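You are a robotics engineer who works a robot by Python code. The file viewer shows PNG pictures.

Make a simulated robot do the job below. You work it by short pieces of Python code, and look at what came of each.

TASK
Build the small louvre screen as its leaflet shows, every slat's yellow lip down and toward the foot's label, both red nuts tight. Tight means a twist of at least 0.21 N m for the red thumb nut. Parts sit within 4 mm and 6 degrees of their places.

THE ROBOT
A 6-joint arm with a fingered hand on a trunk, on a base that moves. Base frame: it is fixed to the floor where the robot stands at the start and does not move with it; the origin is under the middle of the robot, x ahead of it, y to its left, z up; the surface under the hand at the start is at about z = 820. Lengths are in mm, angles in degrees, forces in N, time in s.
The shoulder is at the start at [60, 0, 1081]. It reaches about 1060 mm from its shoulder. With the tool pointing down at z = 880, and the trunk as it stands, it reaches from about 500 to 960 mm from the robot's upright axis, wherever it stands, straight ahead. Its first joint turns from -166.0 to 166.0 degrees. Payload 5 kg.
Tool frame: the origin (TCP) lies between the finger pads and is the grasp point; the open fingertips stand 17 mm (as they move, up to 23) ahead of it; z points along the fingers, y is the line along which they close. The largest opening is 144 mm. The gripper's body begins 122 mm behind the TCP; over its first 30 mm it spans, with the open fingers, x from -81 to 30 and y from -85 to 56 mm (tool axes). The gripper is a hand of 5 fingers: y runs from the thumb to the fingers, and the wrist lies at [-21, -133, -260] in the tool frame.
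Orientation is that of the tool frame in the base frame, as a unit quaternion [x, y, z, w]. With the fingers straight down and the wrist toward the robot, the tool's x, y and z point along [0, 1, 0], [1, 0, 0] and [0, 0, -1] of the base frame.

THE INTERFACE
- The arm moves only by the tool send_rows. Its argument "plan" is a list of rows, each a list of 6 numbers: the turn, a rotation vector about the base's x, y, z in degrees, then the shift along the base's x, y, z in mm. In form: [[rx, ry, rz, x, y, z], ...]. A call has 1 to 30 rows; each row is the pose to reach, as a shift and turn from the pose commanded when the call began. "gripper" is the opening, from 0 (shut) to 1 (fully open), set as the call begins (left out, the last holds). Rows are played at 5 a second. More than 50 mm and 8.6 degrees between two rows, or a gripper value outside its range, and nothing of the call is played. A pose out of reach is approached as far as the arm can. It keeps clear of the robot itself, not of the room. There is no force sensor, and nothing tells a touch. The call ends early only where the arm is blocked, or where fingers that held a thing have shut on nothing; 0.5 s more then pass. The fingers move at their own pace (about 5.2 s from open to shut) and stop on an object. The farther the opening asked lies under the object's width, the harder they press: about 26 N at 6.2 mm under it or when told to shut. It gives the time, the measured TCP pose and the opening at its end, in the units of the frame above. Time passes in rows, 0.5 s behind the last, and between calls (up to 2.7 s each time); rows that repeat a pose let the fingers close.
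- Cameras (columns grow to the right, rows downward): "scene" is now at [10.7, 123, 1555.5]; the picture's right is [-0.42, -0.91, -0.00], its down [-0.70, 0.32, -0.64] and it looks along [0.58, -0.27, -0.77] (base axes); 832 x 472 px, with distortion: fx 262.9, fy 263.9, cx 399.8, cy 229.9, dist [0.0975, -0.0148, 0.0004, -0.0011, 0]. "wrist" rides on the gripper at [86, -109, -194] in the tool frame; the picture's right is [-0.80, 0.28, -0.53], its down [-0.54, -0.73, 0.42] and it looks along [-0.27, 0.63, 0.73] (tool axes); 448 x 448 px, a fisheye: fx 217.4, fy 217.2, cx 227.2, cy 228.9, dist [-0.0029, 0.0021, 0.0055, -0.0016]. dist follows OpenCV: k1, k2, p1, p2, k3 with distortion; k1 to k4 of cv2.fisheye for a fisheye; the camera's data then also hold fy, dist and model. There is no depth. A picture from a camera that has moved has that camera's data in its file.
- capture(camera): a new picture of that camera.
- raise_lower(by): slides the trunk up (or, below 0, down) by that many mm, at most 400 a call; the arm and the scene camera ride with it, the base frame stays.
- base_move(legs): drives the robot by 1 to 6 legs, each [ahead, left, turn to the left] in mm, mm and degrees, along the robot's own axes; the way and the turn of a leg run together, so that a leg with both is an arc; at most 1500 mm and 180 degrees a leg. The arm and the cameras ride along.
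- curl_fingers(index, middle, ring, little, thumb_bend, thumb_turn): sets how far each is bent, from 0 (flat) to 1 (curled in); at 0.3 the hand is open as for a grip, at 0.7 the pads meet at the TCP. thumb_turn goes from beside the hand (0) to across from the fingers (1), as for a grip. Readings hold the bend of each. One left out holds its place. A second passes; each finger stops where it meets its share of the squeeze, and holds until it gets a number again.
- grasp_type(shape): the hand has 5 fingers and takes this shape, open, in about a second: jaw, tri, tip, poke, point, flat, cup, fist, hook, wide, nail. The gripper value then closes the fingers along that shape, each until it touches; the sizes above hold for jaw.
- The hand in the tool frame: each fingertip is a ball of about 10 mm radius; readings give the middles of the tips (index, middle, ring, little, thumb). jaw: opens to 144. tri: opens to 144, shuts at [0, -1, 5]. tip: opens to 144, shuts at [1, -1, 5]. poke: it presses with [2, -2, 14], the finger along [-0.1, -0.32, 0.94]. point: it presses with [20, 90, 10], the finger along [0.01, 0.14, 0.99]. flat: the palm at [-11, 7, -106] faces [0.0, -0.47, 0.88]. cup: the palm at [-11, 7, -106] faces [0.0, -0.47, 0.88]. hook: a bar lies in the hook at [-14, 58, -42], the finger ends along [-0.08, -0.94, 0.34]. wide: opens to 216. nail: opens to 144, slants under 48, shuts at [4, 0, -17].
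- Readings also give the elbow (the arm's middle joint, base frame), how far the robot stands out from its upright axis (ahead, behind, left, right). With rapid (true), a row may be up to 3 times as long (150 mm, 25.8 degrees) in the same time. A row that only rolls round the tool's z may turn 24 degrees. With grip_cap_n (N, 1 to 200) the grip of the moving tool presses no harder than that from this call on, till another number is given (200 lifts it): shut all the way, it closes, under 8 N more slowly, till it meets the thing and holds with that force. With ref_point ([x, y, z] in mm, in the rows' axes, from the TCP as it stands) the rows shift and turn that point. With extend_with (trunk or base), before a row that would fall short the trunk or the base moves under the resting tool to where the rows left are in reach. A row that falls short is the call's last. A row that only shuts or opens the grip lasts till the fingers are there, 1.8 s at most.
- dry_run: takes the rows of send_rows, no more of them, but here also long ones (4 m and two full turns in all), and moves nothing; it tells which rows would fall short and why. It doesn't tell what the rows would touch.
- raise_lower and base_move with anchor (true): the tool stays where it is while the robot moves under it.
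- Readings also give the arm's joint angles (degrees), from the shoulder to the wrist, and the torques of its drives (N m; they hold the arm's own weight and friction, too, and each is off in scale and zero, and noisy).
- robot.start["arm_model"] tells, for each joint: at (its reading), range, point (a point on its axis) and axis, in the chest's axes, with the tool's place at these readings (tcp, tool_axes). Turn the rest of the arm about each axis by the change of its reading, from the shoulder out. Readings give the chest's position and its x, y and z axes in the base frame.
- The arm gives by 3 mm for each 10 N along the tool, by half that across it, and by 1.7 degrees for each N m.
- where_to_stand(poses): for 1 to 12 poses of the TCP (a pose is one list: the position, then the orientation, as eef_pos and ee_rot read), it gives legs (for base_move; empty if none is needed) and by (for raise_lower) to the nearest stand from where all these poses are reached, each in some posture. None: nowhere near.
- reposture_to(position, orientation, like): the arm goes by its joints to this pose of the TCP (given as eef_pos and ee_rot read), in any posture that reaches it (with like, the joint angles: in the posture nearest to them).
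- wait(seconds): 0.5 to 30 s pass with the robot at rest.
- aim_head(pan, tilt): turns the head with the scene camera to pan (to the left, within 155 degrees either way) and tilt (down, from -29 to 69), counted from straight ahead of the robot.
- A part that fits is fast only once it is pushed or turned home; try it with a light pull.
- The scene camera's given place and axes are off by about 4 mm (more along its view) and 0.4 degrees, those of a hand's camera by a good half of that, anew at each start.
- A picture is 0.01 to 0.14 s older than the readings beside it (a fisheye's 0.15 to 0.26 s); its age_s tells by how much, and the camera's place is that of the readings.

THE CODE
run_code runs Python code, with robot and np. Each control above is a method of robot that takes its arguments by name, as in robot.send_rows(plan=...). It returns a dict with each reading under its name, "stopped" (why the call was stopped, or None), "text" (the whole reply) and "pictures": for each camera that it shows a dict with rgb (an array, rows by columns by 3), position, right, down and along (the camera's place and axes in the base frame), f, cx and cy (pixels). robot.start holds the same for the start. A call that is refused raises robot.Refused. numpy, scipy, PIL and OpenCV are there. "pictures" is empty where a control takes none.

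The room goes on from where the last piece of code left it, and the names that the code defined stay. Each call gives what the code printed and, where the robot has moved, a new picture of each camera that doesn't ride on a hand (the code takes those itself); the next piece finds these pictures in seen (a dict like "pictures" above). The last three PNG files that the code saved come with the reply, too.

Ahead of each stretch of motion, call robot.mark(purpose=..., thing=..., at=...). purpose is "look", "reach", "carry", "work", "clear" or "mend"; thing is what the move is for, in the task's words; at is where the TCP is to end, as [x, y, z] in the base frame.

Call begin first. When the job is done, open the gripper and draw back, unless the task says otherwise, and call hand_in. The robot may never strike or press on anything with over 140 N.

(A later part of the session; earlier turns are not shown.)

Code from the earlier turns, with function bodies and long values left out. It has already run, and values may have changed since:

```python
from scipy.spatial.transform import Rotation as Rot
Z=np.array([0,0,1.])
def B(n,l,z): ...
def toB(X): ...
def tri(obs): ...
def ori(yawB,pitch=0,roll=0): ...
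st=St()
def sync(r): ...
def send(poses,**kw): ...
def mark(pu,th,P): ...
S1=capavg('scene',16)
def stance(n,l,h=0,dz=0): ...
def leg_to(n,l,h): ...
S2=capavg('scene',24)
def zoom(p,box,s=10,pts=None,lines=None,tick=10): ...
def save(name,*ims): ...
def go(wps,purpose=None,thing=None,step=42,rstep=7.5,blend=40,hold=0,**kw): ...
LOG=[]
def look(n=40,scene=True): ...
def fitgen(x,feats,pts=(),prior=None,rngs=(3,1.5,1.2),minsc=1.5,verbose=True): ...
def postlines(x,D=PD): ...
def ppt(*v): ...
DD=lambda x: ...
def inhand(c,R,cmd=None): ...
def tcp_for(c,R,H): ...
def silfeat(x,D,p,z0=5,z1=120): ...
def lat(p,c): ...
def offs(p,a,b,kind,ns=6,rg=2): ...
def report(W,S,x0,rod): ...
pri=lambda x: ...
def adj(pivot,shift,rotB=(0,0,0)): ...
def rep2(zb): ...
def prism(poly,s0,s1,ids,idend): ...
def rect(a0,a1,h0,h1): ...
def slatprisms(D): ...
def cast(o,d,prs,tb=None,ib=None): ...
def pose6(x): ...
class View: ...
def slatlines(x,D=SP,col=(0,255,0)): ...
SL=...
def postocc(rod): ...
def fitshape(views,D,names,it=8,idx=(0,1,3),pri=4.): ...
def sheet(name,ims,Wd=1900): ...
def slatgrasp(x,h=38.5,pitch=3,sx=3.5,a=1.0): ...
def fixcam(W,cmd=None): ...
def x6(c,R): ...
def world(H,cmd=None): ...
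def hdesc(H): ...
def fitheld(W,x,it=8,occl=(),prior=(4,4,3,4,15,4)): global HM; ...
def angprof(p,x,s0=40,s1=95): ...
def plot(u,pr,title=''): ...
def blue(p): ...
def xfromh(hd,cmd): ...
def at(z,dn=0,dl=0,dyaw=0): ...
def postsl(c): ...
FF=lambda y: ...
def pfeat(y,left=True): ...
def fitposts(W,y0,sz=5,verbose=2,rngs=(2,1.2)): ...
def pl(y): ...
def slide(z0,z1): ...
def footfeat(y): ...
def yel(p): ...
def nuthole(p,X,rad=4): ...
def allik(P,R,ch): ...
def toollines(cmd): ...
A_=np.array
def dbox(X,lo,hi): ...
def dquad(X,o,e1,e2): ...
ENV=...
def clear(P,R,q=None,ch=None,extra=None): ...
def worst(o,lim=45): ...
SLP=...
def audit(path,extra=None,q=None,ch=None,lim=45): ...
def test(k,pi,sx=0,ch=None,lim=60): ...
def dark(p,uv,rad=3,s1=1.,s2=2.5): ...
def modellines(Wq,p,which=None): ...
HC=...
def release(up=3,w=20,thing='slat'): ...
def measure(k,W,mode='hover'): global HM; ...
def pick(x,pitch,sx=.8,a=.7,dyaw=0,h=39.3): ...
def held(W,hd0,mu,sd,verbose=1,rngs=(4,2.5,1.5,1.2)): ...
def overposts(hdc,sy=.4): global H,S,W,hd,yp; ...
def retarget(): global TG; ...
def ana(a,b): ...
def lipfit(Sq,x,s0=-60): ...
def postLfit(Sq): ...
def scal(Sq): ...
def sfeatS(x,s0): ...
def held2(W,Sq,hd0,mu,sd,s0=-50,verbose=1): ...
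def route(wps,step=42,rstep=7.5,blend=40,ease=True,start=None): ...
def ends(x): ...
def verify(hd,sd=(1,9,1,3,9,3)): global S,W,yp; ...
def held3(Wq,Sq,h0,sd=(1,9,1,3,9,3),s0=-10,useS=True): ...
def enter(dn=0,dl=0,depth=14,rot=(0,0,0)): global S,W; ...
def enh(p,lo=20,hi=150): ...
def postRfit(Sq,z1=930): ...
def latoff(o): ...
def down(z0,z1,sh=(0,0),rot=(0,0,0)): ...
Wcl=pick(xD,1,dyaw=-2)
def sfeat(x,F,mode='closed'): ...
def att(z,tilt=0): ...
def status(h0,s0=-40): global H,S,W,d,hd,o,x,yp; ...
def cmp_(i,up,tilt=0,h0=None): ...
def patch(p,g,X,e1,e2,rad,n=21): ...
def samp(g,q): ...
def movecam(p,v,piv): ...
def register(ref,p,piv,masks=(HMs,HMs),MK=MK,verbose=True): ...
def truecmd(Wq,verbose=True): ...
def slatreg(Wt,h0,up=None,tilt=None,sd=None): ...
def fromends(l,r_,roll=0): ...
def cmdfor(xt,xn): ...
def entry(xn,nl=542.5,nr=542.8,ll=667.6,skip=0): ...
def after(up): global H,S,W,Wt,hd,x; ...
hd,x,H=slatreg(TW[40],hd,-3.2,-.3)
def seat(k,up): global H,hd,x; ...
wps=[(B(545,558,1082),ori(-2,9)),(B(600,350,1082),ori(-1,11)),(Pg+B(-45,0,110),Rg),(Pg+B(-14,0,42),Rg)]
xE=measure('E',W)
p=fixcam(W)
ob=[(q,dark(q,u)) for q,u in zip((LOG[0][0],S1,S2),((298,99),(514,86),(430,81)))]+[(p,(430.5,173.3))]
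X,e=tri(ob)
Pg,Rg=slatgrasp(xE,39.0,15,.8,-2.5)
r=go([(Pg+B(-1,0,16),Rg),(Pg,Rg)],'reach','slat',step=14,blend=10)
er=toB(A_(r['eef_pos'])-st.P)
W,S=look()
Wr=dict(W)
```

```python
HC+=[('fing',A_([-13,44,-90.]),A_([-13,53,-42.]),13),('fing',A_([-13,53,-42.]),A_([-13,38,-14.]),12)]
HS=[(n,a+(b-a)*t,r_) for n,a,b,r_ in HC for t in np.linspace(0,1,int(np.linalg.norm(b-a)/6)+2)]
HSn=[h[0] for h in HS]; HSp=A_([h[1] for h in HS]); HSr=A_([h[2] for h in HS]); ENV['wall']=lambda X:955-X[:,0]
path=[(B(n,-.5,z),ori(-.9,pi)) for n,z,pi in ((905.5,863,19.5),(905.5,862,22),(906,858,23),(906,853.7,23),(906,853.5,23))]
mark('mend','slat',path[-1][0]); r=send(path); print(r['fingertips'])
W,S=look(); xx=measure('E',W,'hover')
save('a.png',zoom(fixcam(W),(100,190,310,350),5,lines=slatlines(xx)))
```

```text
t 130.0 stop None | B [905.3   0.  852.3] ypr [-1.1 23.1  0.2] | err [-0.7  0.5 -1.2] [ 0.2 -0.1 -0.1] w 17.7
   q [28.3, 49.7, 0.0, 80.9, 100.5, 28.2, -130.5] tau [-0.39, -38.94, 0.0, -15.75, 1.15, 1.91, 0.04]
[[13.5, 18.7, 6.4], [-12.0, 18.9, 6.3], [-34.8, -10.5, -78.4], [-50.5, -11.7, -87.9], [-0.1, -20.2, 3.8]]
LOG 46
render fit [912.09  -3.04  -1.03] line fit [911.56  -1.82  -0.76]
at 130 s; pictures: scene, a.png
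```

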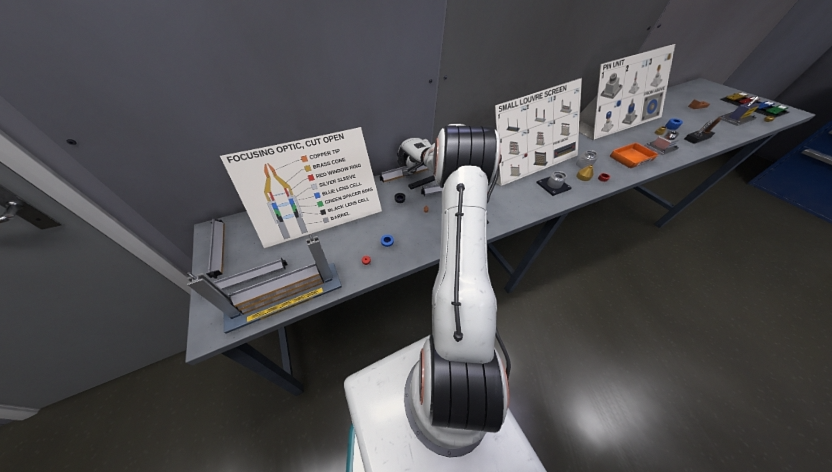

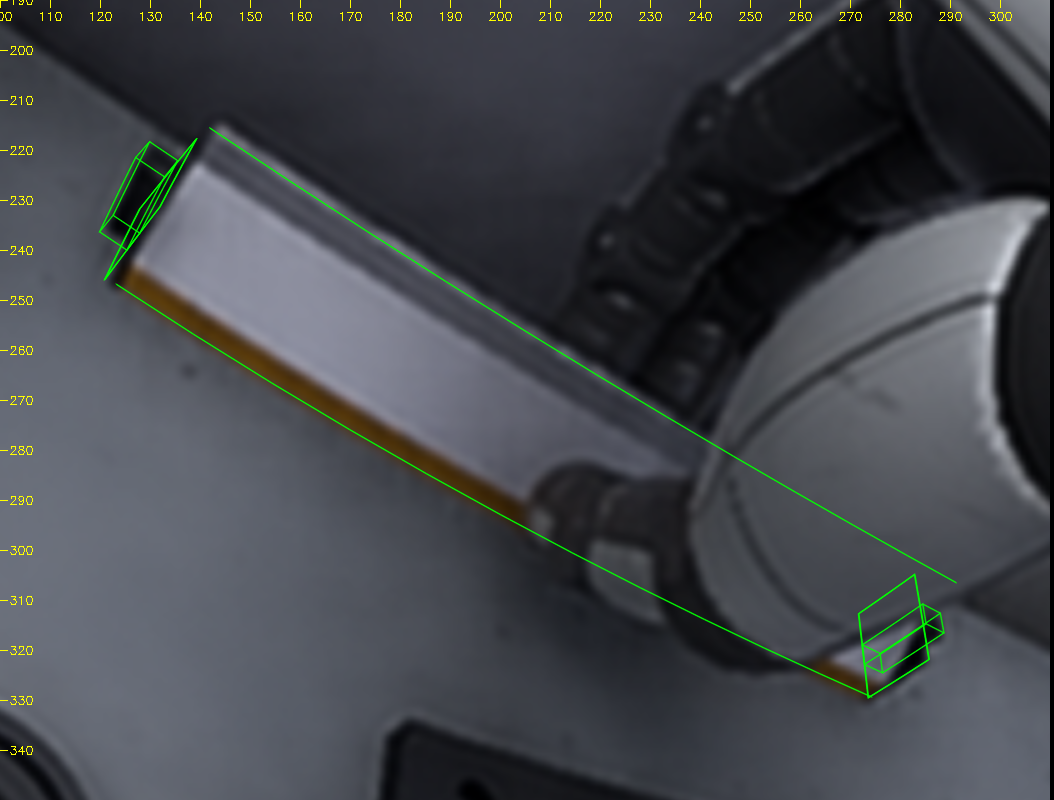

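```python
path=[(B(906-21*t,-1*t-.5,853.5+5*t**1.3),ori(-.9,23-16*t**1.3)) for t in (.12,.3,.5,.7,.88,.99,1)]
mark('work','slat',path[-1][0]); r=send(path); print(r['fingertips'])
W,S=look(); SL['E']=[892,-2,820,-.9,0,0]
hh,x,H=held(W,[7,0,-3.5,0,7,0],[7,0,-3.5,0,7,0],[9,9,2,9,20,.1],2,rngs=(6,4,2,1.2))
save('a.png',zoom(fixcam(W),(100,190,310,350),5,lines=slatlines(x)))
```

```text
t 131.7 stop None | B [885.3  -1.8 858.6] ypr [-0.9  7.2 -0. ] | err [ 0.3 -0.3  0.1] [-0.  -0.2 -0. ] w 17.7
   q [26.9, 49.8, 0.0, 71.1, 38.9, 28.7, -69.8] tau [-0.27, -39.51, 0.46, -16.0, 1.19, -0.79, -0.04]
[[13.5, 18.7, 6.4], [-12.0, 18.9, 6.3], [-34.8, -10.5, -78.4], [-50.5, -11.7, -87.9], [-0.1, -20.2, 3.8]]
LOG 47
fit [ 4.88 -0.11 -2.3   0.58  6.79 -0.04] 
 sd [0.27 0.14 0.45 0.15 0.55 0.15]
[[0.0, 0.1, 0.2, 0.3], [-0.4, -0.4, -0.3, -0.3], [0.2, -0.0, 0.0, 0.1, 0.1], [-0.0, 0.1], [-0.3, 0.8], [-0.1, 0.0], [-0.0, -0.0, 0.1, 0.0, -0.0, -0.0]]
 world [890.25  -1.76 821.81  -0.33  -0.21  -0.11]
at 132 s; pictures: scene, a.png
```

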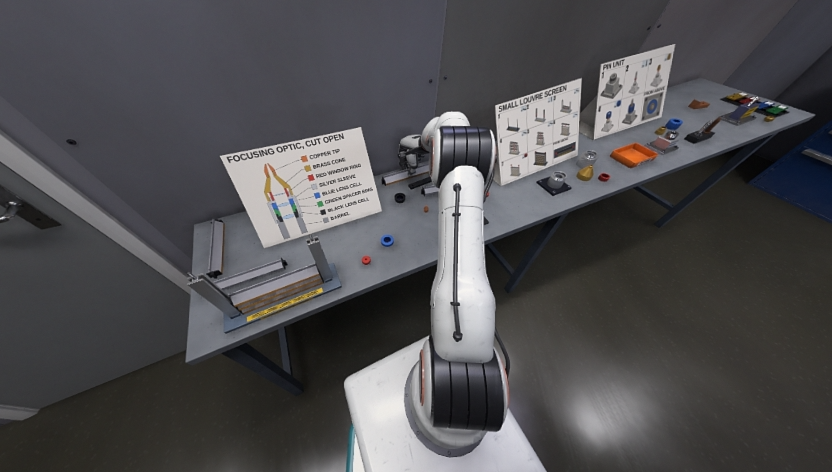

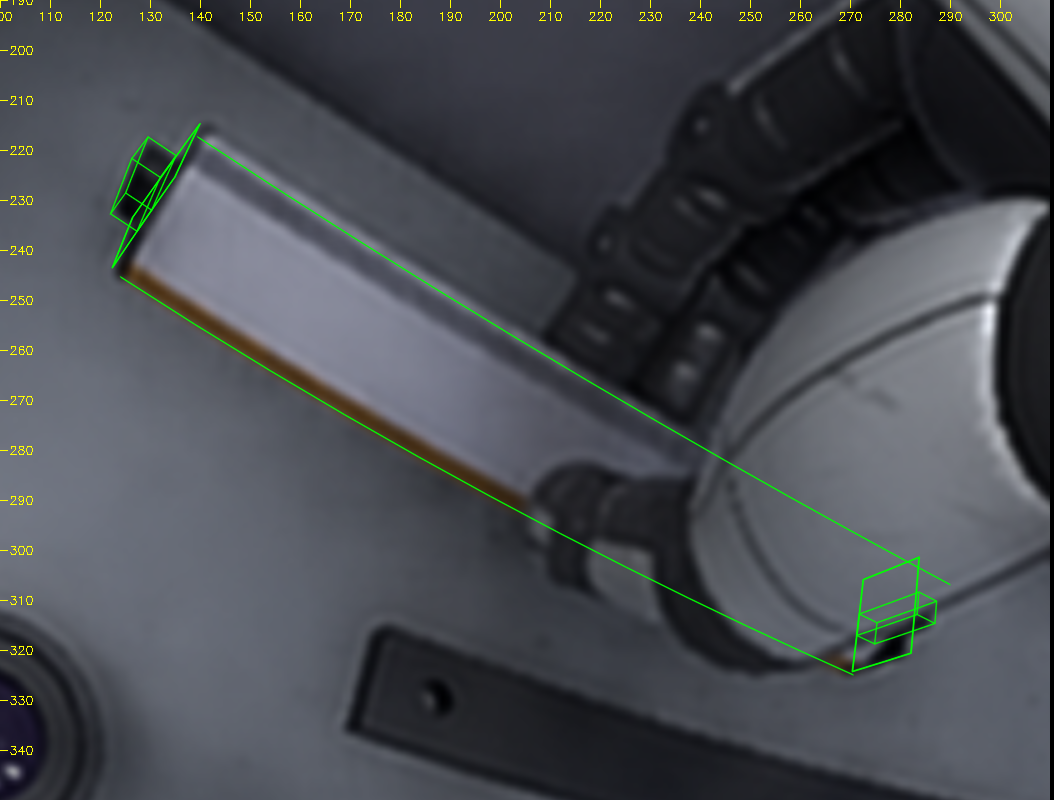

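```python
Pg,Rg=B(886,-1.2,859.3),ori(-.9,6)
mark('reach','slat',Pg); r=send([(Pg,Rg)]*5,gripper=0.0); print(r['fingertips'])
Wcl,_=look(scene=False)
hdc,x,H=held(Wcl,[-3,0,-2.8,1,7,0],[-2.8,0,-2.8,1,8,0],[2,9,2,9,20,.1],2)
save('a.png',zoom(fixcam(Wcl),(110,200,300,340),5),zoom(fixcam(Wcl),(110,200,300,340),5,lines=slatlines(x)))
```

```text
t 133.2 stop None | B [883.   -0.7 858.6] ypr [-1.   6.  -0.2] | err [-3.   0.5 -0.7] [-0.2  0.  -0.1] w 0.2
   q [26.6, 50.4, 0.0, 69.6, 34.5, 29.9, -65.9] tau [-0.78, -40.18, 0.51, -16.76, 1.17, -0.88, 0.02]
[[12.7, 6.9, 5.6], [-11.2, 6.6, 4.3], [-35.0, -9.6, -85.3], [-50.6, -9.5, -94.0], [1.0, -10.0, 3.6]]
LOG 48
fit [-3.58 -1.44 -1.46 -1.28  8.56 -0.06] 
 sd [0.25 0.14 0.4  0.11 0.54 0.16]
[[0.1, 0.1, 0.1, 0.2], [-0.5, -0.4, -0.4, -0.4], [0.1, 0.0, 0.1, 0.0, 0.1, 0.1], [-0.1, 0.1], [0.0, -0.0], [-0.0, -0.0], [-0.0, -0.0, 0.1, -0.0, 0.0, -0.1]]
 world [881.01  -2.48 822.51  -2.16   2.56   0.08]
at 133 s; pictures: scene, a.png
```

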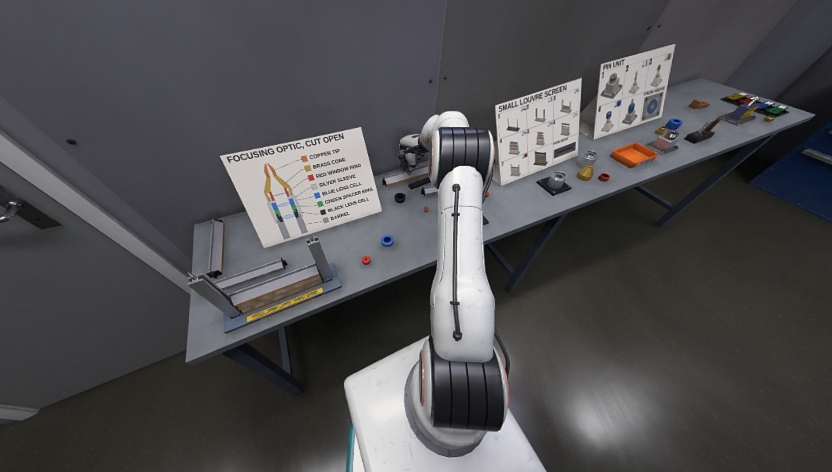

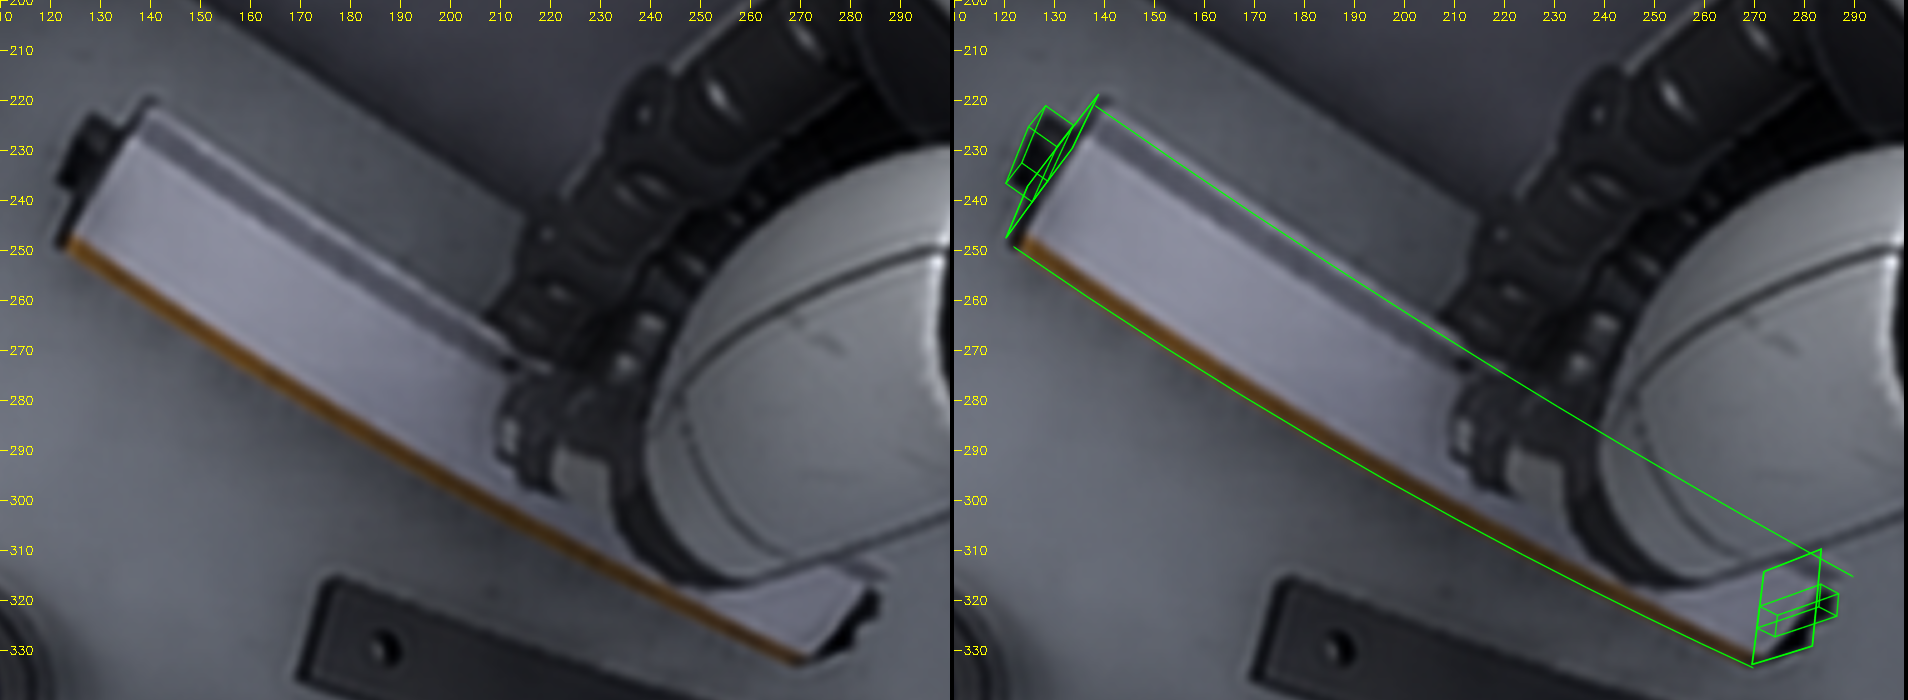

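```python
TG=A_([542.8,558.3,1017,0,0,0])
wps=[(st.P+B(-25,0,70),st.R),(B(610,40,1030),ori(0,7)),(B(552,300,1112),ori(1,8)),att(1066),att(1047)]
audit(route(wps,blend=35),(H,SLP))
r=go(wps,'carry','slat',blend=35)
def hover(up):
    global W,S,Wt,hd,x,H
    W,S=look(); Wt=truecmd(W); print('  posts',fitposts(Wt,[541.9,683.8,541.9,433.3,1016],.1,0))
    slatreg(Wt,hdc); slatreg(Wt,hdc,up,None); hd,x,H=slatreg(Wt,hdc,up,-.2)
    save('a.png',zoom(ana(Wcl,W),(80,200,310,370),4),zoom(S,(160,210,350,340),4))
hover(-1.8)
```

```text
rows 24 ik 0.0 margin 13 end [-45. -12. 124. -60.  50.  59.] {'postR': (30, 'load', 0.99), 'rodR': (7, 'load', 0.98), 'postL': (30, 'load', 0.99), 'rodL': (9, 'load', 0.99), 'wall': (16, 'fing', 0.0)}
rows 24 ik err 0.0 margin 13 maxstep 16 end q [-45. -12. 124. -60.  50.  59.]
t 139.0 stop None | B [ 544.2  559.5 1082.4] ypr [ 1.4  8.4 -0.2] | err [-1.9 -0.3 -1.6] [-0.   0.1  0.1] w 0.2
   q [-44.8, -12.2, 0.0, 123.6, -59.9, 49.8, 58.8] tau [-0.2, -15.78, 0.28, -17.36, -1.65, -1.32, 0.02]
LOG 49
  reg [-0.97  0.43 -0.96 -0.13  0.01  0.1 ] n 18 rms 0.12 sd [0.45 0.35 0.61]
  posts [ 541.21  683.14  541.09  434.26 1015.95]
  hand [ 1.13  1.12 -8.81 -4.47 17.57 -5.3 ] world [-2.99  9.03 -4.9 ] ends [ 546.1  668.2 1030.8] [ 537.7  449.2 1049.3]
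  hand [-3.22 -1.01 -1.8  -1.39 10.5  -0.96] world [-0.01  1.95 -1.02] ends [ 541.   668.5 1043.8] [ 541.1  448.5 1047.7]
  hand [-3.32 -1.52 -1.8  -0.97 10.44 -0.2 ] world [ 0.4   1.9  -0.32] ends [ 540.2  668.4 1045.1] [ 541.8  448.4 1046.4]
at 139 s; pictures: scene, a.png
```

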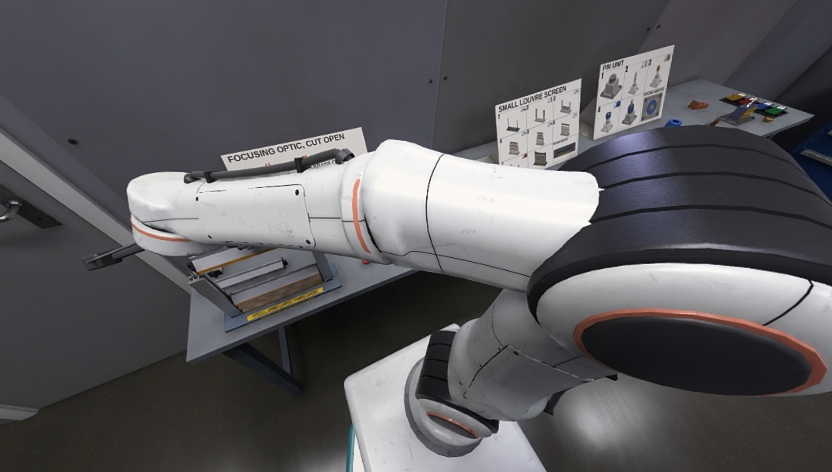

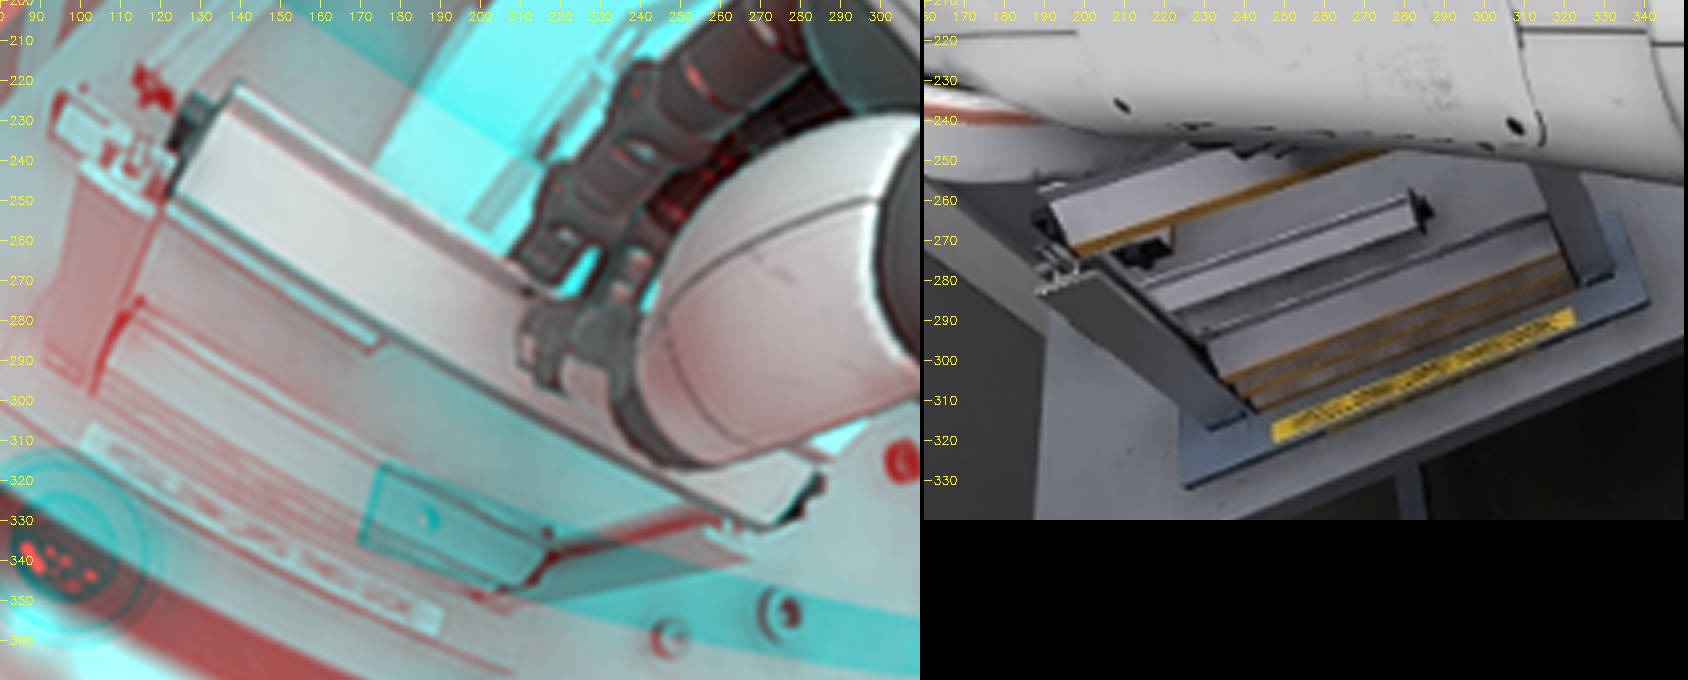

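```python
hd=A_([-3.4,-1.45,-1.8,-1.15,9.2,-.15]); x,H=xfromh(hd,Wt['cmd']); print(ends(x))
r=entry(x,541.8,542.1,667.5); after(-1.8)
```

```text
(array([ 541.22,  668.56, 1045.26]), array([ 542.1 ,  448.56, 1046.21]))
t 141.3 stop None | B [ 545.3  558.1 1051.8] ypr [ 1.1  9.3 -0.1] | err [-0.6 -1.9 -0.5] [-0.2 -0.1 -0. ] w 0.2
   q [-45.0, -10.8, 0.0, 127.3, -64.4, 45.8, 67.1] tau [-0.92, -15.95, 0.3, -17.01, -1.7, -1.03, 0.01]
LOG 50
  reg [ 0.86 -1.09  0.45 -0.09  0.02  0.15] n 16 rms 0.10 sd [0.31 0.31 0.51]
  hand [-3.53 -0.73 -1.8  -1.38 10.19 -0.31] world [-0.1   0.99 -0.07] ends [ 543.2  668.1 1015.3] [ 542.8  448.1 1015.5]
  change [-0.13  0.72 -0.   -0.23  0.99 -0.16]
at 141 s; pictures: scene, a.png
```

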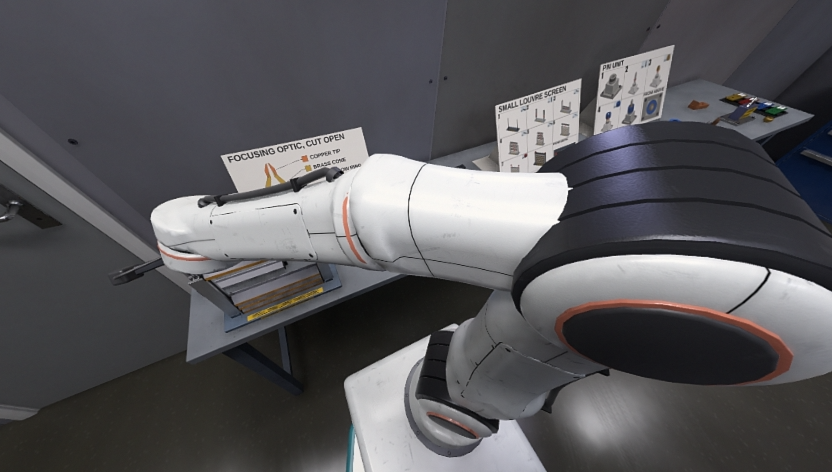

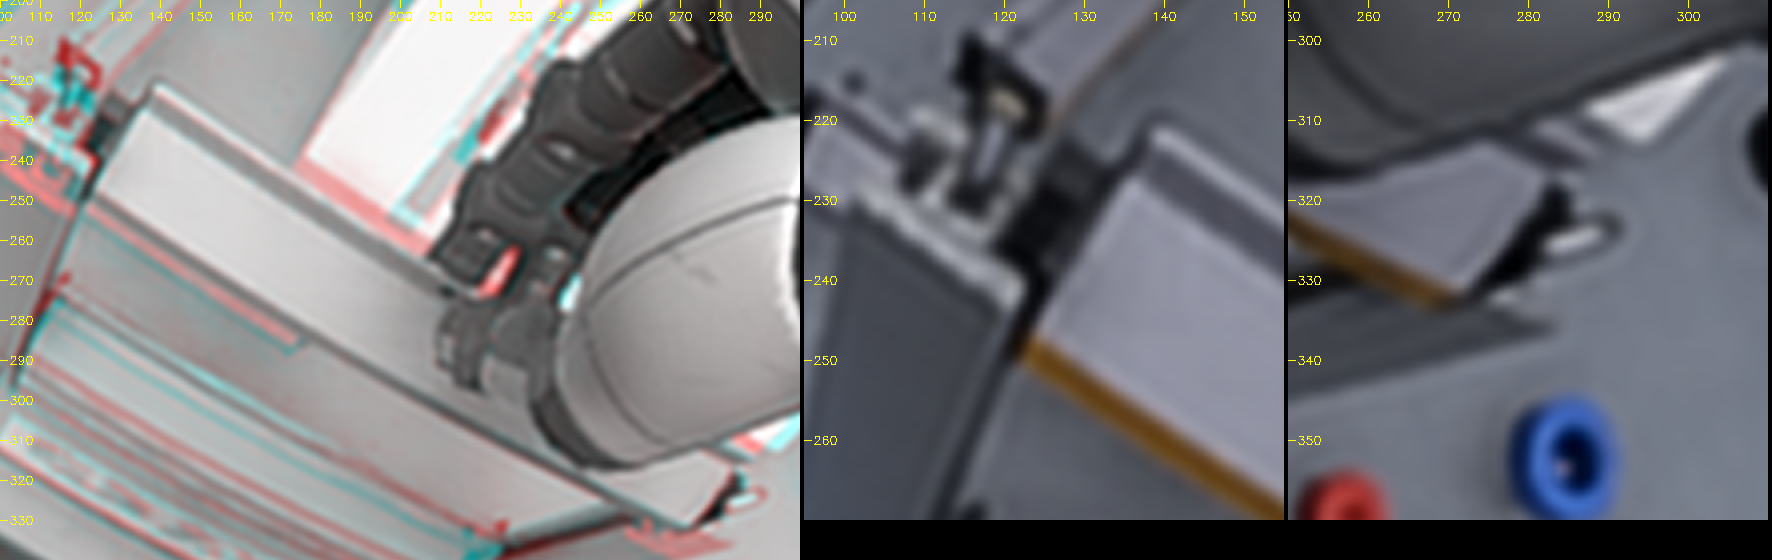

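```python
import inspect
print(toB(st.P))
```

```text
[ 545.94  559.98 1052.29]
at 141 s; pictures: none, as the robot has not moved
```

```python
seat(3,-1.8)
```

```text
t 142.2 stop None | B [ 544.5  558.9 1039.8] ypr [ 1.2 10.   0.1] | err [-0.6 -1.  -0.5] [0.  0.2 0. ] w 0.2
   q [-45.4, -10.4, 0.0, 129.1, -67.4, 44.3, 71.6] tau [-0.09, -15.06, 0.38, -16.59, -1.64, -0.75, 0.01]
LOG 51
  reg [-0.01 -0.8   0.58 -0.04  0.28  0.07] n 16 rms 0.11 sd [0.31 0.32 0.59]
  hand [-3.85 -0.75 -1.8  -1.86 10.22 -0.38] world [-0.54  0.3   0.03] ends [ 542.5  668.3 1003.5] [ 540.4  448.3 1003.4]
  change [-0.33 -0.03 -0.   -0.47  0.03 -0.08]
rows 7 ik err 0.0 margin 12 maxstep 6 end q [-45.  -1. 135. -86.  37.  99.]
t 144.0 stop None | B [543.6 559.8 944.8] ypr [ 1.3 10.2  0.2] | err [-1.4 -0.1  1.4] [0.1 0.  0.1] w 0.2
   q [-45.4, -1.1, 0.0, 135.2, -85.9, 36.8, 98.5] tau [-1.44, -15.55, 0.48, -13.27, -1.03, 0.37, -0.02]
LOG 52
 world [541.7  559.09 905.89  -0.44  -0.23  -0.06]
at 144 s; pictures: scene, a.png, b.png
```

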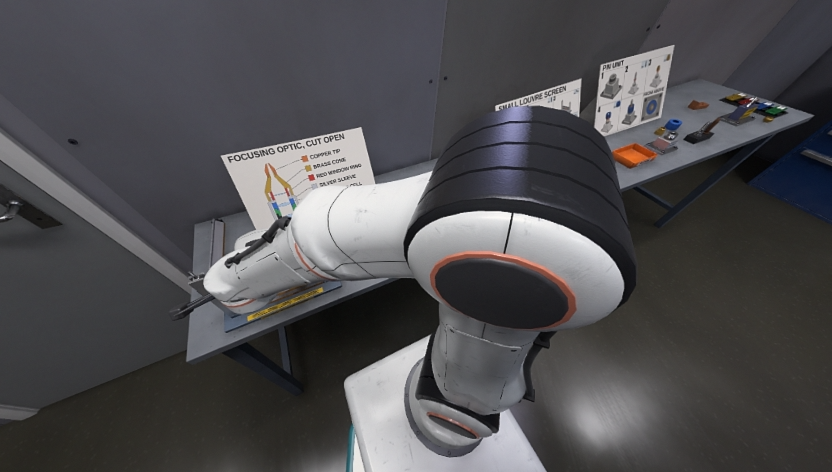

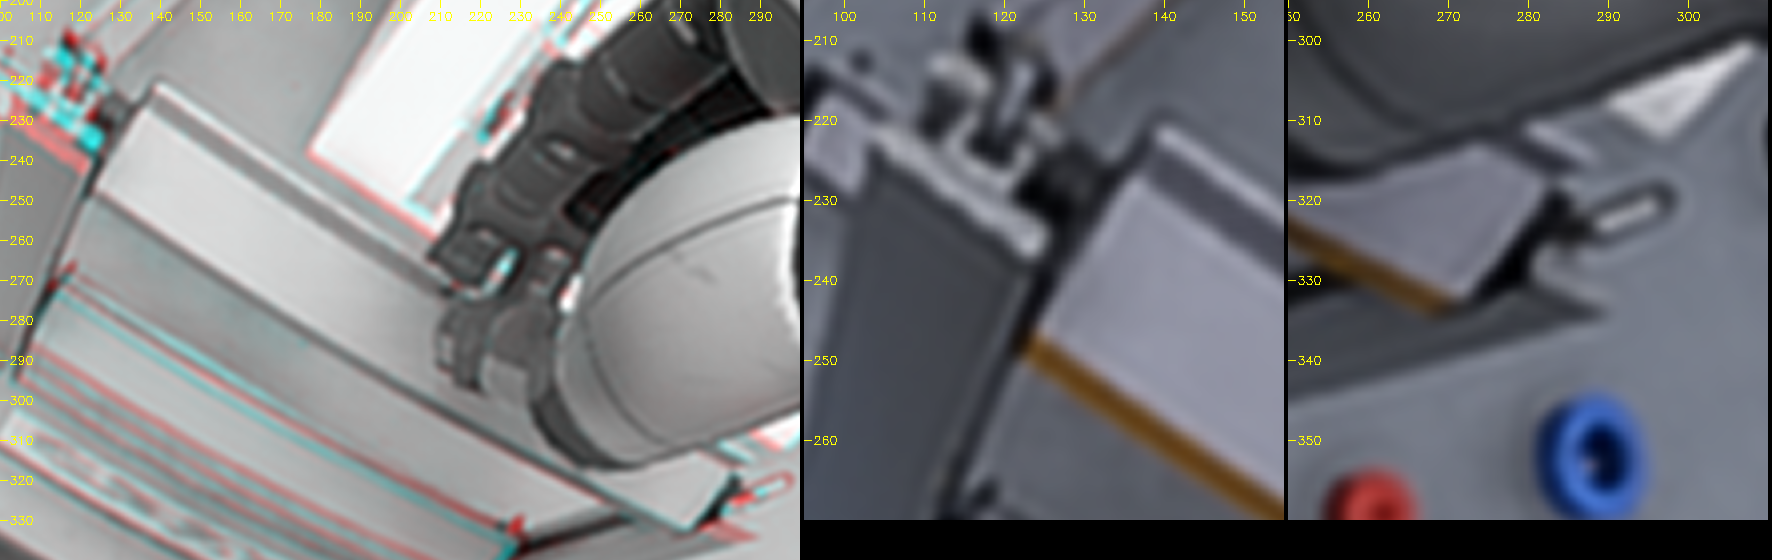

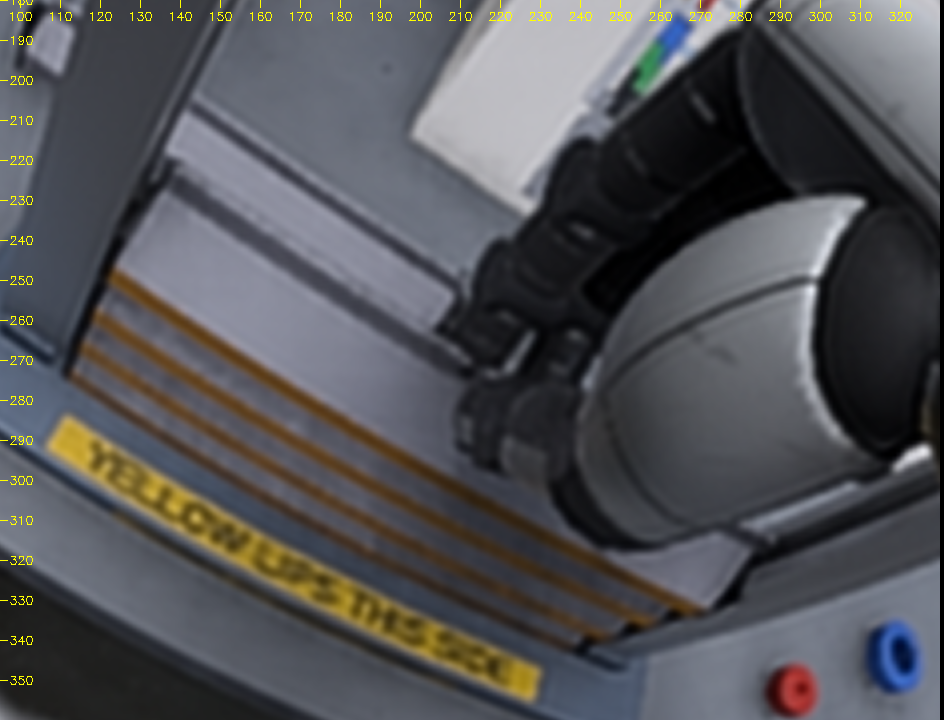

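```python
print(SL)
for stn in [(60,279),(100,330),(110,340),(130,300),(150,279),(120,279)]:
    print('stance',stn); ch=stance(*stn)
    for pi in (0,3,6): test('B',pi,.8,ch)
    for pi,sx in ((0,.8),(0,15),(-3,.8),(3,.8)): test('A',pi,sx,ch)
    for z in (1085,970):
        qs=[q for q in allik(B(545,559,z),ori(1,9),ch) if q[4]>0]; print('  foot',z,qs[0].round() if qs else None)
print(ENV.keys())
```

```text
{'A': [807, 731.3, 820, 87, 0, 0], 'B': [647.5, 656.5, 820, 179.8, 0, 0], 'C': [652.5, 383, 820, -12.4, 0, 0], 'D': [604.5, 105.3, 820, 100.2, 0, 0], 'E': [892, -2, 820, -0.9, 0, 0], 'F': [743.5, -121, 820, 169.25, 0, 0], 'G': [540, -346, 820, -15, 0, 0]}
stance (60, 279)
B pitch 0 sx 0.8 None {'postL': (30, 'fing'), 'rodL': (38, 'fing')}
B pitch 3 sx 0.8 None {'postL': (32, 'fing'), 'rodL': (40, 'fing')}
B pitch 6 sx 0.8 None {'postL': (34, 'fing'), 'rodL': (42, 'fing'), 'leaf1': (58, 'cam')}
A pitch 0 sx 0.8 None {'leaf1': (21, 'wrist')}
A pitch 0 sx 15 [-25.  71.  30.  15.  76. -95.] {'leaf1': (26, 'arm4')}
A pitch -3 sx 0.8 None {'leaf1': (26, 'wrist')}
A pitch 3 sx 0.8 [-24.  75.  23.  16.  79. -97.] {'rodR': (52, 'arm2'), 'leaf1': (8, 'arm4')}
  foot 1085 [-45. -12. 124. -61.  50.  60.]
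  foot 970 [-45.  -3. 133. -77.  38.  88.]
stance (100, 330)
B pitch 0 sx 0.8 [-29.  57.  56. -26. 124. 164.] {'postL': (30, 'fing'), 'rodL': (38, 'fing')}
B pitch 3 sx 0.8 [-29.  60.  51. -29. 131. 160.] {'postL': (32, 'fing'), 'rodL': (40, 'fing')}
B pitch 6 sx 0.8 [-28.  63.  46. -34. 140. 155.] {'postL': (34, 'fing'), 'rodL': (42, 'fing'), 'leaf1': (58, 'cam')}
A pitch 0 sx 0.8 [ -22.   57.   55.   22.   67. -103.] {'leaf1': (16, 'arm4')}
A pitch 0 sx 15 [ -23.   55.   60.   24.   65. -103.] {'leaf1': (26, 'arm4')}
A pitch -3 sx 0.8 [-23.  58.  52.  17.  69. -99.] {'leaf1': (24, 'arm4')}
A pitch 3 sx 0.8 [ -21.   57.   57.   27.   66. -106.] {'leaf1': (8, 'arm4')}
  foot 1085 [-44. -23. 133. -59.  50.  56.]
  foot 970 [-44. -14. 143. -77.  37.  87.]
stance (110, 340)
B pitch 0 sx 0.8 [-29.  54.  61. -24. 121. 165.] {'postL': (30, 'fing'), 'rodL': (38, 'fing')}
B pitch 3 sx 0.8 [-28.  57.  57. -27. 128. 161.] {'postL': (32, 'fing'), 'rodL': (40, 'fing')}
B pitch 6 sx 0.8 [-28.  60.  52. -31. 135. 157.] {'postL': (34, 'fing'), 'rodL': (42, 'fing'), 'leaf1': (58, 'cam')}
A pitch 0 sx 0.8 [ -22.   55.   60.   24.   66. -104.] {'leaf1': (16, 'arm4')}
A pitch 0 sx 15 [ -22.   52.   65.   25.   63. -105.] {'leaf1': (26, 'arm4')}
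A pitch -3 sx 0.8 [ -23.   55.   58.   19.   67. -101.] {'leaf1': (24, 'arm4')}
A pitch 3 sx 0.8 [ -21.   54.   62.   28.   65. -108.] {'leaf1': (8, 'arm4')}
  foot 1085 [-44. -26. 135. -58.  51.  55.]
  foot 970 [-44. -17. 145. -76.  37.  86.]
stance (130, 300)
B pitch 0 sx 0.8 [-33.  54.  60. -22. 120. 169.] {'postL': (30, 'fing'), 'rodL': (38, 'fing')}
B pitch 3 sx 0.8 [-32.  57.  56. -24. 127. 165.] {'postL': (32, 'fing'), 'rodL': (40, 'fing')}
B pitch 6 sx 0.8 [-31.  61.  51. -28. 133. 161.] {'postL': (34, 'fing'), 'rodL': (42, 'fing'), 'leaf1': (58, 'cam')}
A pitch 0 sx 0.8 [ -25.   54.   61.   24.   63. -101.] {'leaf1': (16, 'arm4')}
A pitch 0 sx 15 [ -26.   52.   65.   26.   60. -101.] {'leaf1': (26, 'arm4')}
A pitch -3 sx 0.8 [-26.  55.  58.  19.  64. -97.] {'leaf1': (24, 'arm4')}
A pitch 3 sx 0.8 [ -24.   53.   63.   29.   62. -105.] {'leaf1': (8, 'arm4')}
  foot 1085 [-52. -23. 133. -63.  57.  62.]
  foot 970 [-52. -14. 143. -77.  44.  89.]
stance (150, 279)
B pitch 0 sx 0.8 [-35.  53.  62. -19. 118. 172.] {'postL': (30, 'fing'), 'rodL': (38, 'fing')}
B pitch 3 sx 0.8 [-34.  56.  58. -22. 124. 168.] {'postL': (32, 'fing'), 'rodL': (40, 'fing')}
B pitch 6 sx 0.8 [-34.  59.  54. -24. 130. 165.] {'postL': (34, 'fing'), 'rodL': (42, 'fing'), 'leaf1': (58, 'cam')}
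A pitch 0 sx 0.8 [-28.  52.  64.  26.  60. -99.] {'leaf1': (16, 'arm4')}
A pitch 0 sx 15 [-28.  50.  68.  27.  58. -99.] {'leaf1': (26, 'arm4')}
A pitch -3 sx 0.8 [-29.  53.  61.  21.  61. -95.] {'leaf1': (24, 'arm4')}
A pitch 3 sx 0.8 [ -27.   52.   66.   31.   59. -103.] {'leaf1': (8, 'arm4')}
  foot 1085 [-57. -22. 132. -66.  61.  65.]
  foot 970 [-57. -13. 142. -77.  48.  91.]
stance (120, 279)
B pitch 0 sx 0.8 [-33.  59.  52. -24. 125. 168.] {'postL': (30, 'fing'), 'rodL': (38, 'fing')}
B pitch 3 sx 0.8 [-33.  62.  47. -27. 132. 164.] {'postL': (32, 'fing'), 'rodL': (40, 'fing')}
B pitch 6 sx 0.8 [-32.  66.  42. -31. 141. 159.] {'postL': (34, 'fing'), 'rodL': (42, 'fing'), 'leaf1': (58, 'cam')}
A pitch 0 sx 0.8 [-26.  58.  54.  22.  65. -98.] {'leaf1': (16, 'arm4')}
A pitch 0 sx 15 [-27.  55.  59.  24.  62. -98.] {'leaf1': (26, 'arm4')}
A pitch -3 sx 0.8 [-27.  59.  51.  17.  67. -94.] {'leaf1': (24, 'arm4')}
A pitch 3 sx 0.8 [ -25.   57.   57.   27.   63. -102.] {'leaf1': (8, 'arm4')}
  foot 1085 [-53. -19. 129. -64.  57.  63.]
  foot 970 [-53. -10. 139. -77.  45.  90.]
dict_keys(['postR', 'rodR', 'postL', 'rodL', 'leaf1', 'leaf2', 'wall', 'bench'])
at 144 s; pictures: none, as the robot has not moved
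```

```python
ch=stance(102,332)
Pup=B(545,560,1085); 
P1=Pup+B(102,332,0)-B(60,279,0)
Pg,Rg=slatgrasp(SL['A'],39.3,-1,3)
q0=[q for q in allik(P1,st.R,ch) if q[4]>0][0]
for wps in ([(Pg+42*Z,Rg)],[(B(740,725,1040),ori(62,2)),(Pg+42*Z,Rg)],[(B(770,733,1010),ori(72,1)),(Pg+42*Z,Rg)]):
    path=route(wps,45,8,40,start=(P1,st.R)); q1=audit([(P1,st.R)]+path+[(Pg,Rg)],None,q0,ch,60)
print(st.r['robot x, y, heading'],toB(A_(list(st.r['robot x, y, heading'][:2])+[0])))
audit([(st.P,st.R),(Pup,st.R)])
```

```text
rows 15 ik 0.0 margin 22 end [ -22.   57.   56.   21.   67. -102.] {'rodL': (58, 'thumb', 0.2), 'leaf1': (20, 'arm4', 0.97)}
rows 15 ik 0.0 margin 22 end [ -22.   57.   56.   21.   67. -102.] {'leaf1': (20, 'arm4', 0.98)}
rows 16 ik 0.0 margin 22 end [ -22.   57.   56.   21.   67. -102.] {'leaf1': (20, 'arm4', 0.98)}
[210.9, 200.7, -33.7] [ 63.61 284.1    0.  ]
rows 2 ik 0.0 margin 12 end [-45. -13. 125. -62.  49.  62.] {'postR': (33, 'curl', 0.0), 'rodR': (41, 'palm', 0.0)}
at 144 s; pictures: none, as the robot has not moved
```

```python
release(1,18)
r=go([(B(545,560,1088),st.R)],'clear','slat',step=42)
W,S=look(); Sfour=S
lg,Pend=leg_to(102,332,0); print(lg)
mark('reach','slat',Pg+42*Z)
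r=robot.base_move(legs=[lg]); print(r['stopped'],r['robot x, y, heading'],toB(A_(list(r['robot x, y, heading'][:2])+[0]))); sync(r); print(toB(st.P))
wps=[(B(740,725,1040),ori(62,2)),(Pg+42*Z,Rg)]
audit([(st.P,st.R)]+route(wps,45,8,40)+[(Pg,Rg)],lim=60)
r=go(wps,'reach','slat',blend=40,step=45,rstep=8)
W,S=look(); xk=measure('A',W)
save('a.png',zoom(W,(0,0,448,448),2),zoom(S,(130,130,400,370),4))
```

```text
t 144.9 stop None | B [543.4 559.9 945.1] ypr [ 1.1 10.   0.1] | err [-1.7 -0.   0.7] [ 0.   0.2 -0.1] w 5.6
   q [-45.4, -1.2, 0.0, 135.2, -85.6, 36.9, 98.3] tau [-0.69, -16.41, 0.26, -14.23, -1.3, 0.35, 0.01]
rows 6 ik err 0.0 margin 13 maxstep 10 end q [-45. -13. 124. -62.  50.  61.]
t 146.6 stop None | B [ 544.   559.7 1087.6] ypr [ 1.1 10.   0.1] | err [-1.  -0.3 -0.4] [ 0.   0.2 -0.1] w 20.1
   q [-45.5, -13.1, 0.0, 124.4, -62.0, 49.7, 61.1] tau [-1.05, -14.97, 0.09, -16.66, -1.72, -1.11, 0.03]
LOG 53
[38.43569519117582, 47.86515454550309, -0.09999999999999432]
None [262.5, 213.2, -33.6] [ 99.53 323.19   0.  ]
[ 582.88  606.21 1089.1 ]
rows 15 ik 0.0 margin 23 end [ -22.   58.   54.   20.   68. -101.] {'leaf1': (20, 'arm4', 0.98)}
rows 13 ik err 0.0 margin 24 maxstep 23 end q [ -22.   55.   53.   18.   72. -100.]
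t 151.2 stop None | B [803.5 733.3 901.6] ypr [86.6 -0.9  0.2] | err [-0.6  0.8  0.3] [ 0.1  0.2 -0.4] w 20.1
   q [-22.4, 54.1, 0.0, 54.1, 18.2, 70.7, -99.6] tau [-0.65, -39.91, 0.02, -15.74, 2.06, 0.41, -0.04]
LOG 54
render fit [808.92 730.63  86.86] line fit [808.29 730.1   86.58]
at 151 s; pictures: scene, a.png
```

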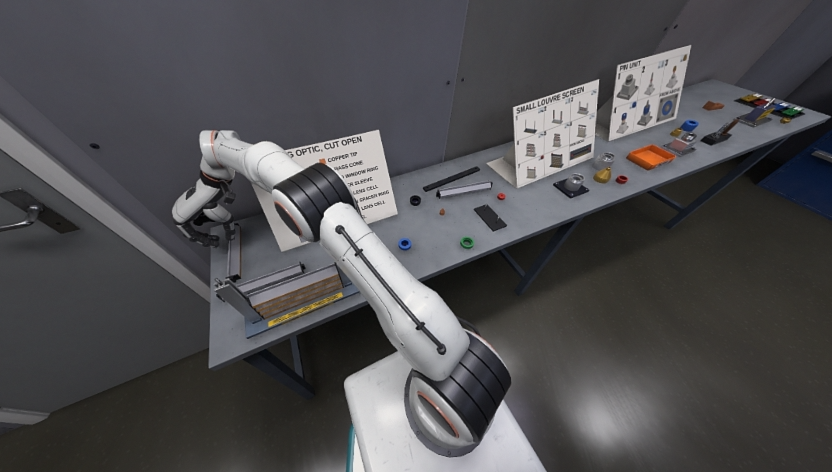

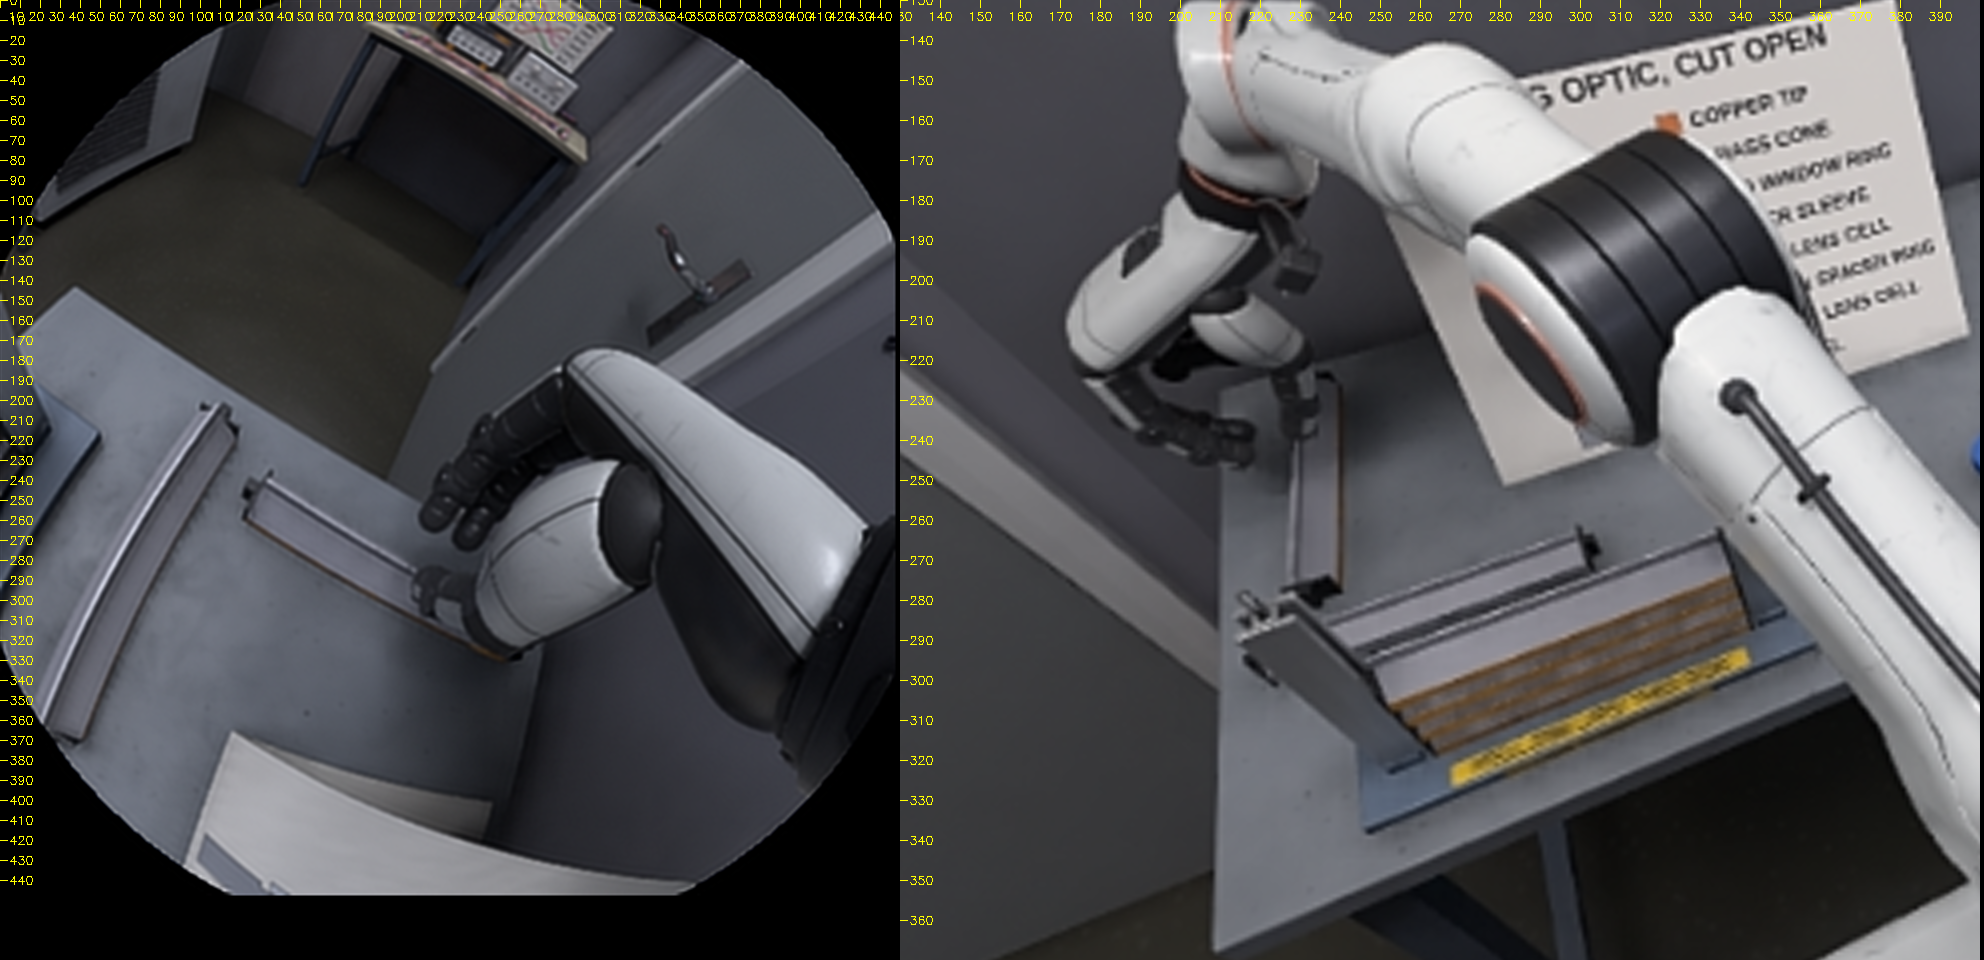

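```python
WB=W; xB0=measure('B',W)
Wcl=pick(xk,-1,sx=2)
hdc,x,H=held(Wcl,[-3,0,-2.8,1,7,0],[-2.8,0,-2.8,1,8,0],[2,9,2,9,20,.1],2); print(hdc)
save('a.png',zoom(Wcl,(80,200,310,370),5))
```

```text
render fit [647.72 657.11 180.02] line fit [645.57 654.99 180.37]
rows 5 ik err 0.0 margin 52 maxstep 1 end q [ -22.   57.   55.   21.   67. -101.]
t 152.4 stop None | B [806.  730.6 859.4] ypr [86.6 -0.9  0.2] | err [-0.3 -0.4  0.1] [0.1 0.2 0. ] w 20.1
   q [-22.2, 57.0, 0.0, 54.9, 20.8, 67.4, -101.4] tau [-0.75, -40.42, 0.09, -15.54, 2.0, 0.47, -0.01]
t 154.4 stop None | B [806.9 730.8 860.2] ypr [86.6 -0.8  0.2] | err [ 0.6 -0.1  0.9] [0.2 0.2 0. ] w 0.0
   q [-22.1, 57.0, 0.0, 54.9, 20.9, 67.5, -101.5] tau [0.3, -37.83, 0.32, -14.98, 1.47, 0.22, -0.15]
[[11.6, 6.1, 5.7], [-13.3, 6.6, 5.4], [-35.1, -9.7, -90.2], [-51.9, -8.8, -97.9], [-1.4, -11.3, 4.8]]
LOG 55
fit [-3.9  -2.85 -2.82  0.99  6.55 -0.05] 
 sd [0.26 0.19 0.44 0.1  0.49 0.15]
[[0.1, 0.1, 0.1, 0.1], [-0.3, -0.3, -0.3, -0.3], [0.0, 0.0, 0.0, 0.0, 0.1, 0.1], [-0.2, 0.2], [0.1, -0.1], [0.0, -0.1], [-0.1, -0.0, -0.0, -0.0, -0.0, -0.0]]
 world [808.77 722.21 821.85  87.56   7.55  -0.03]
[-3.9  -2.85 -2.82  0.99  6.55 -0.05]
at 154 s; pictures: scene, a.png
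```

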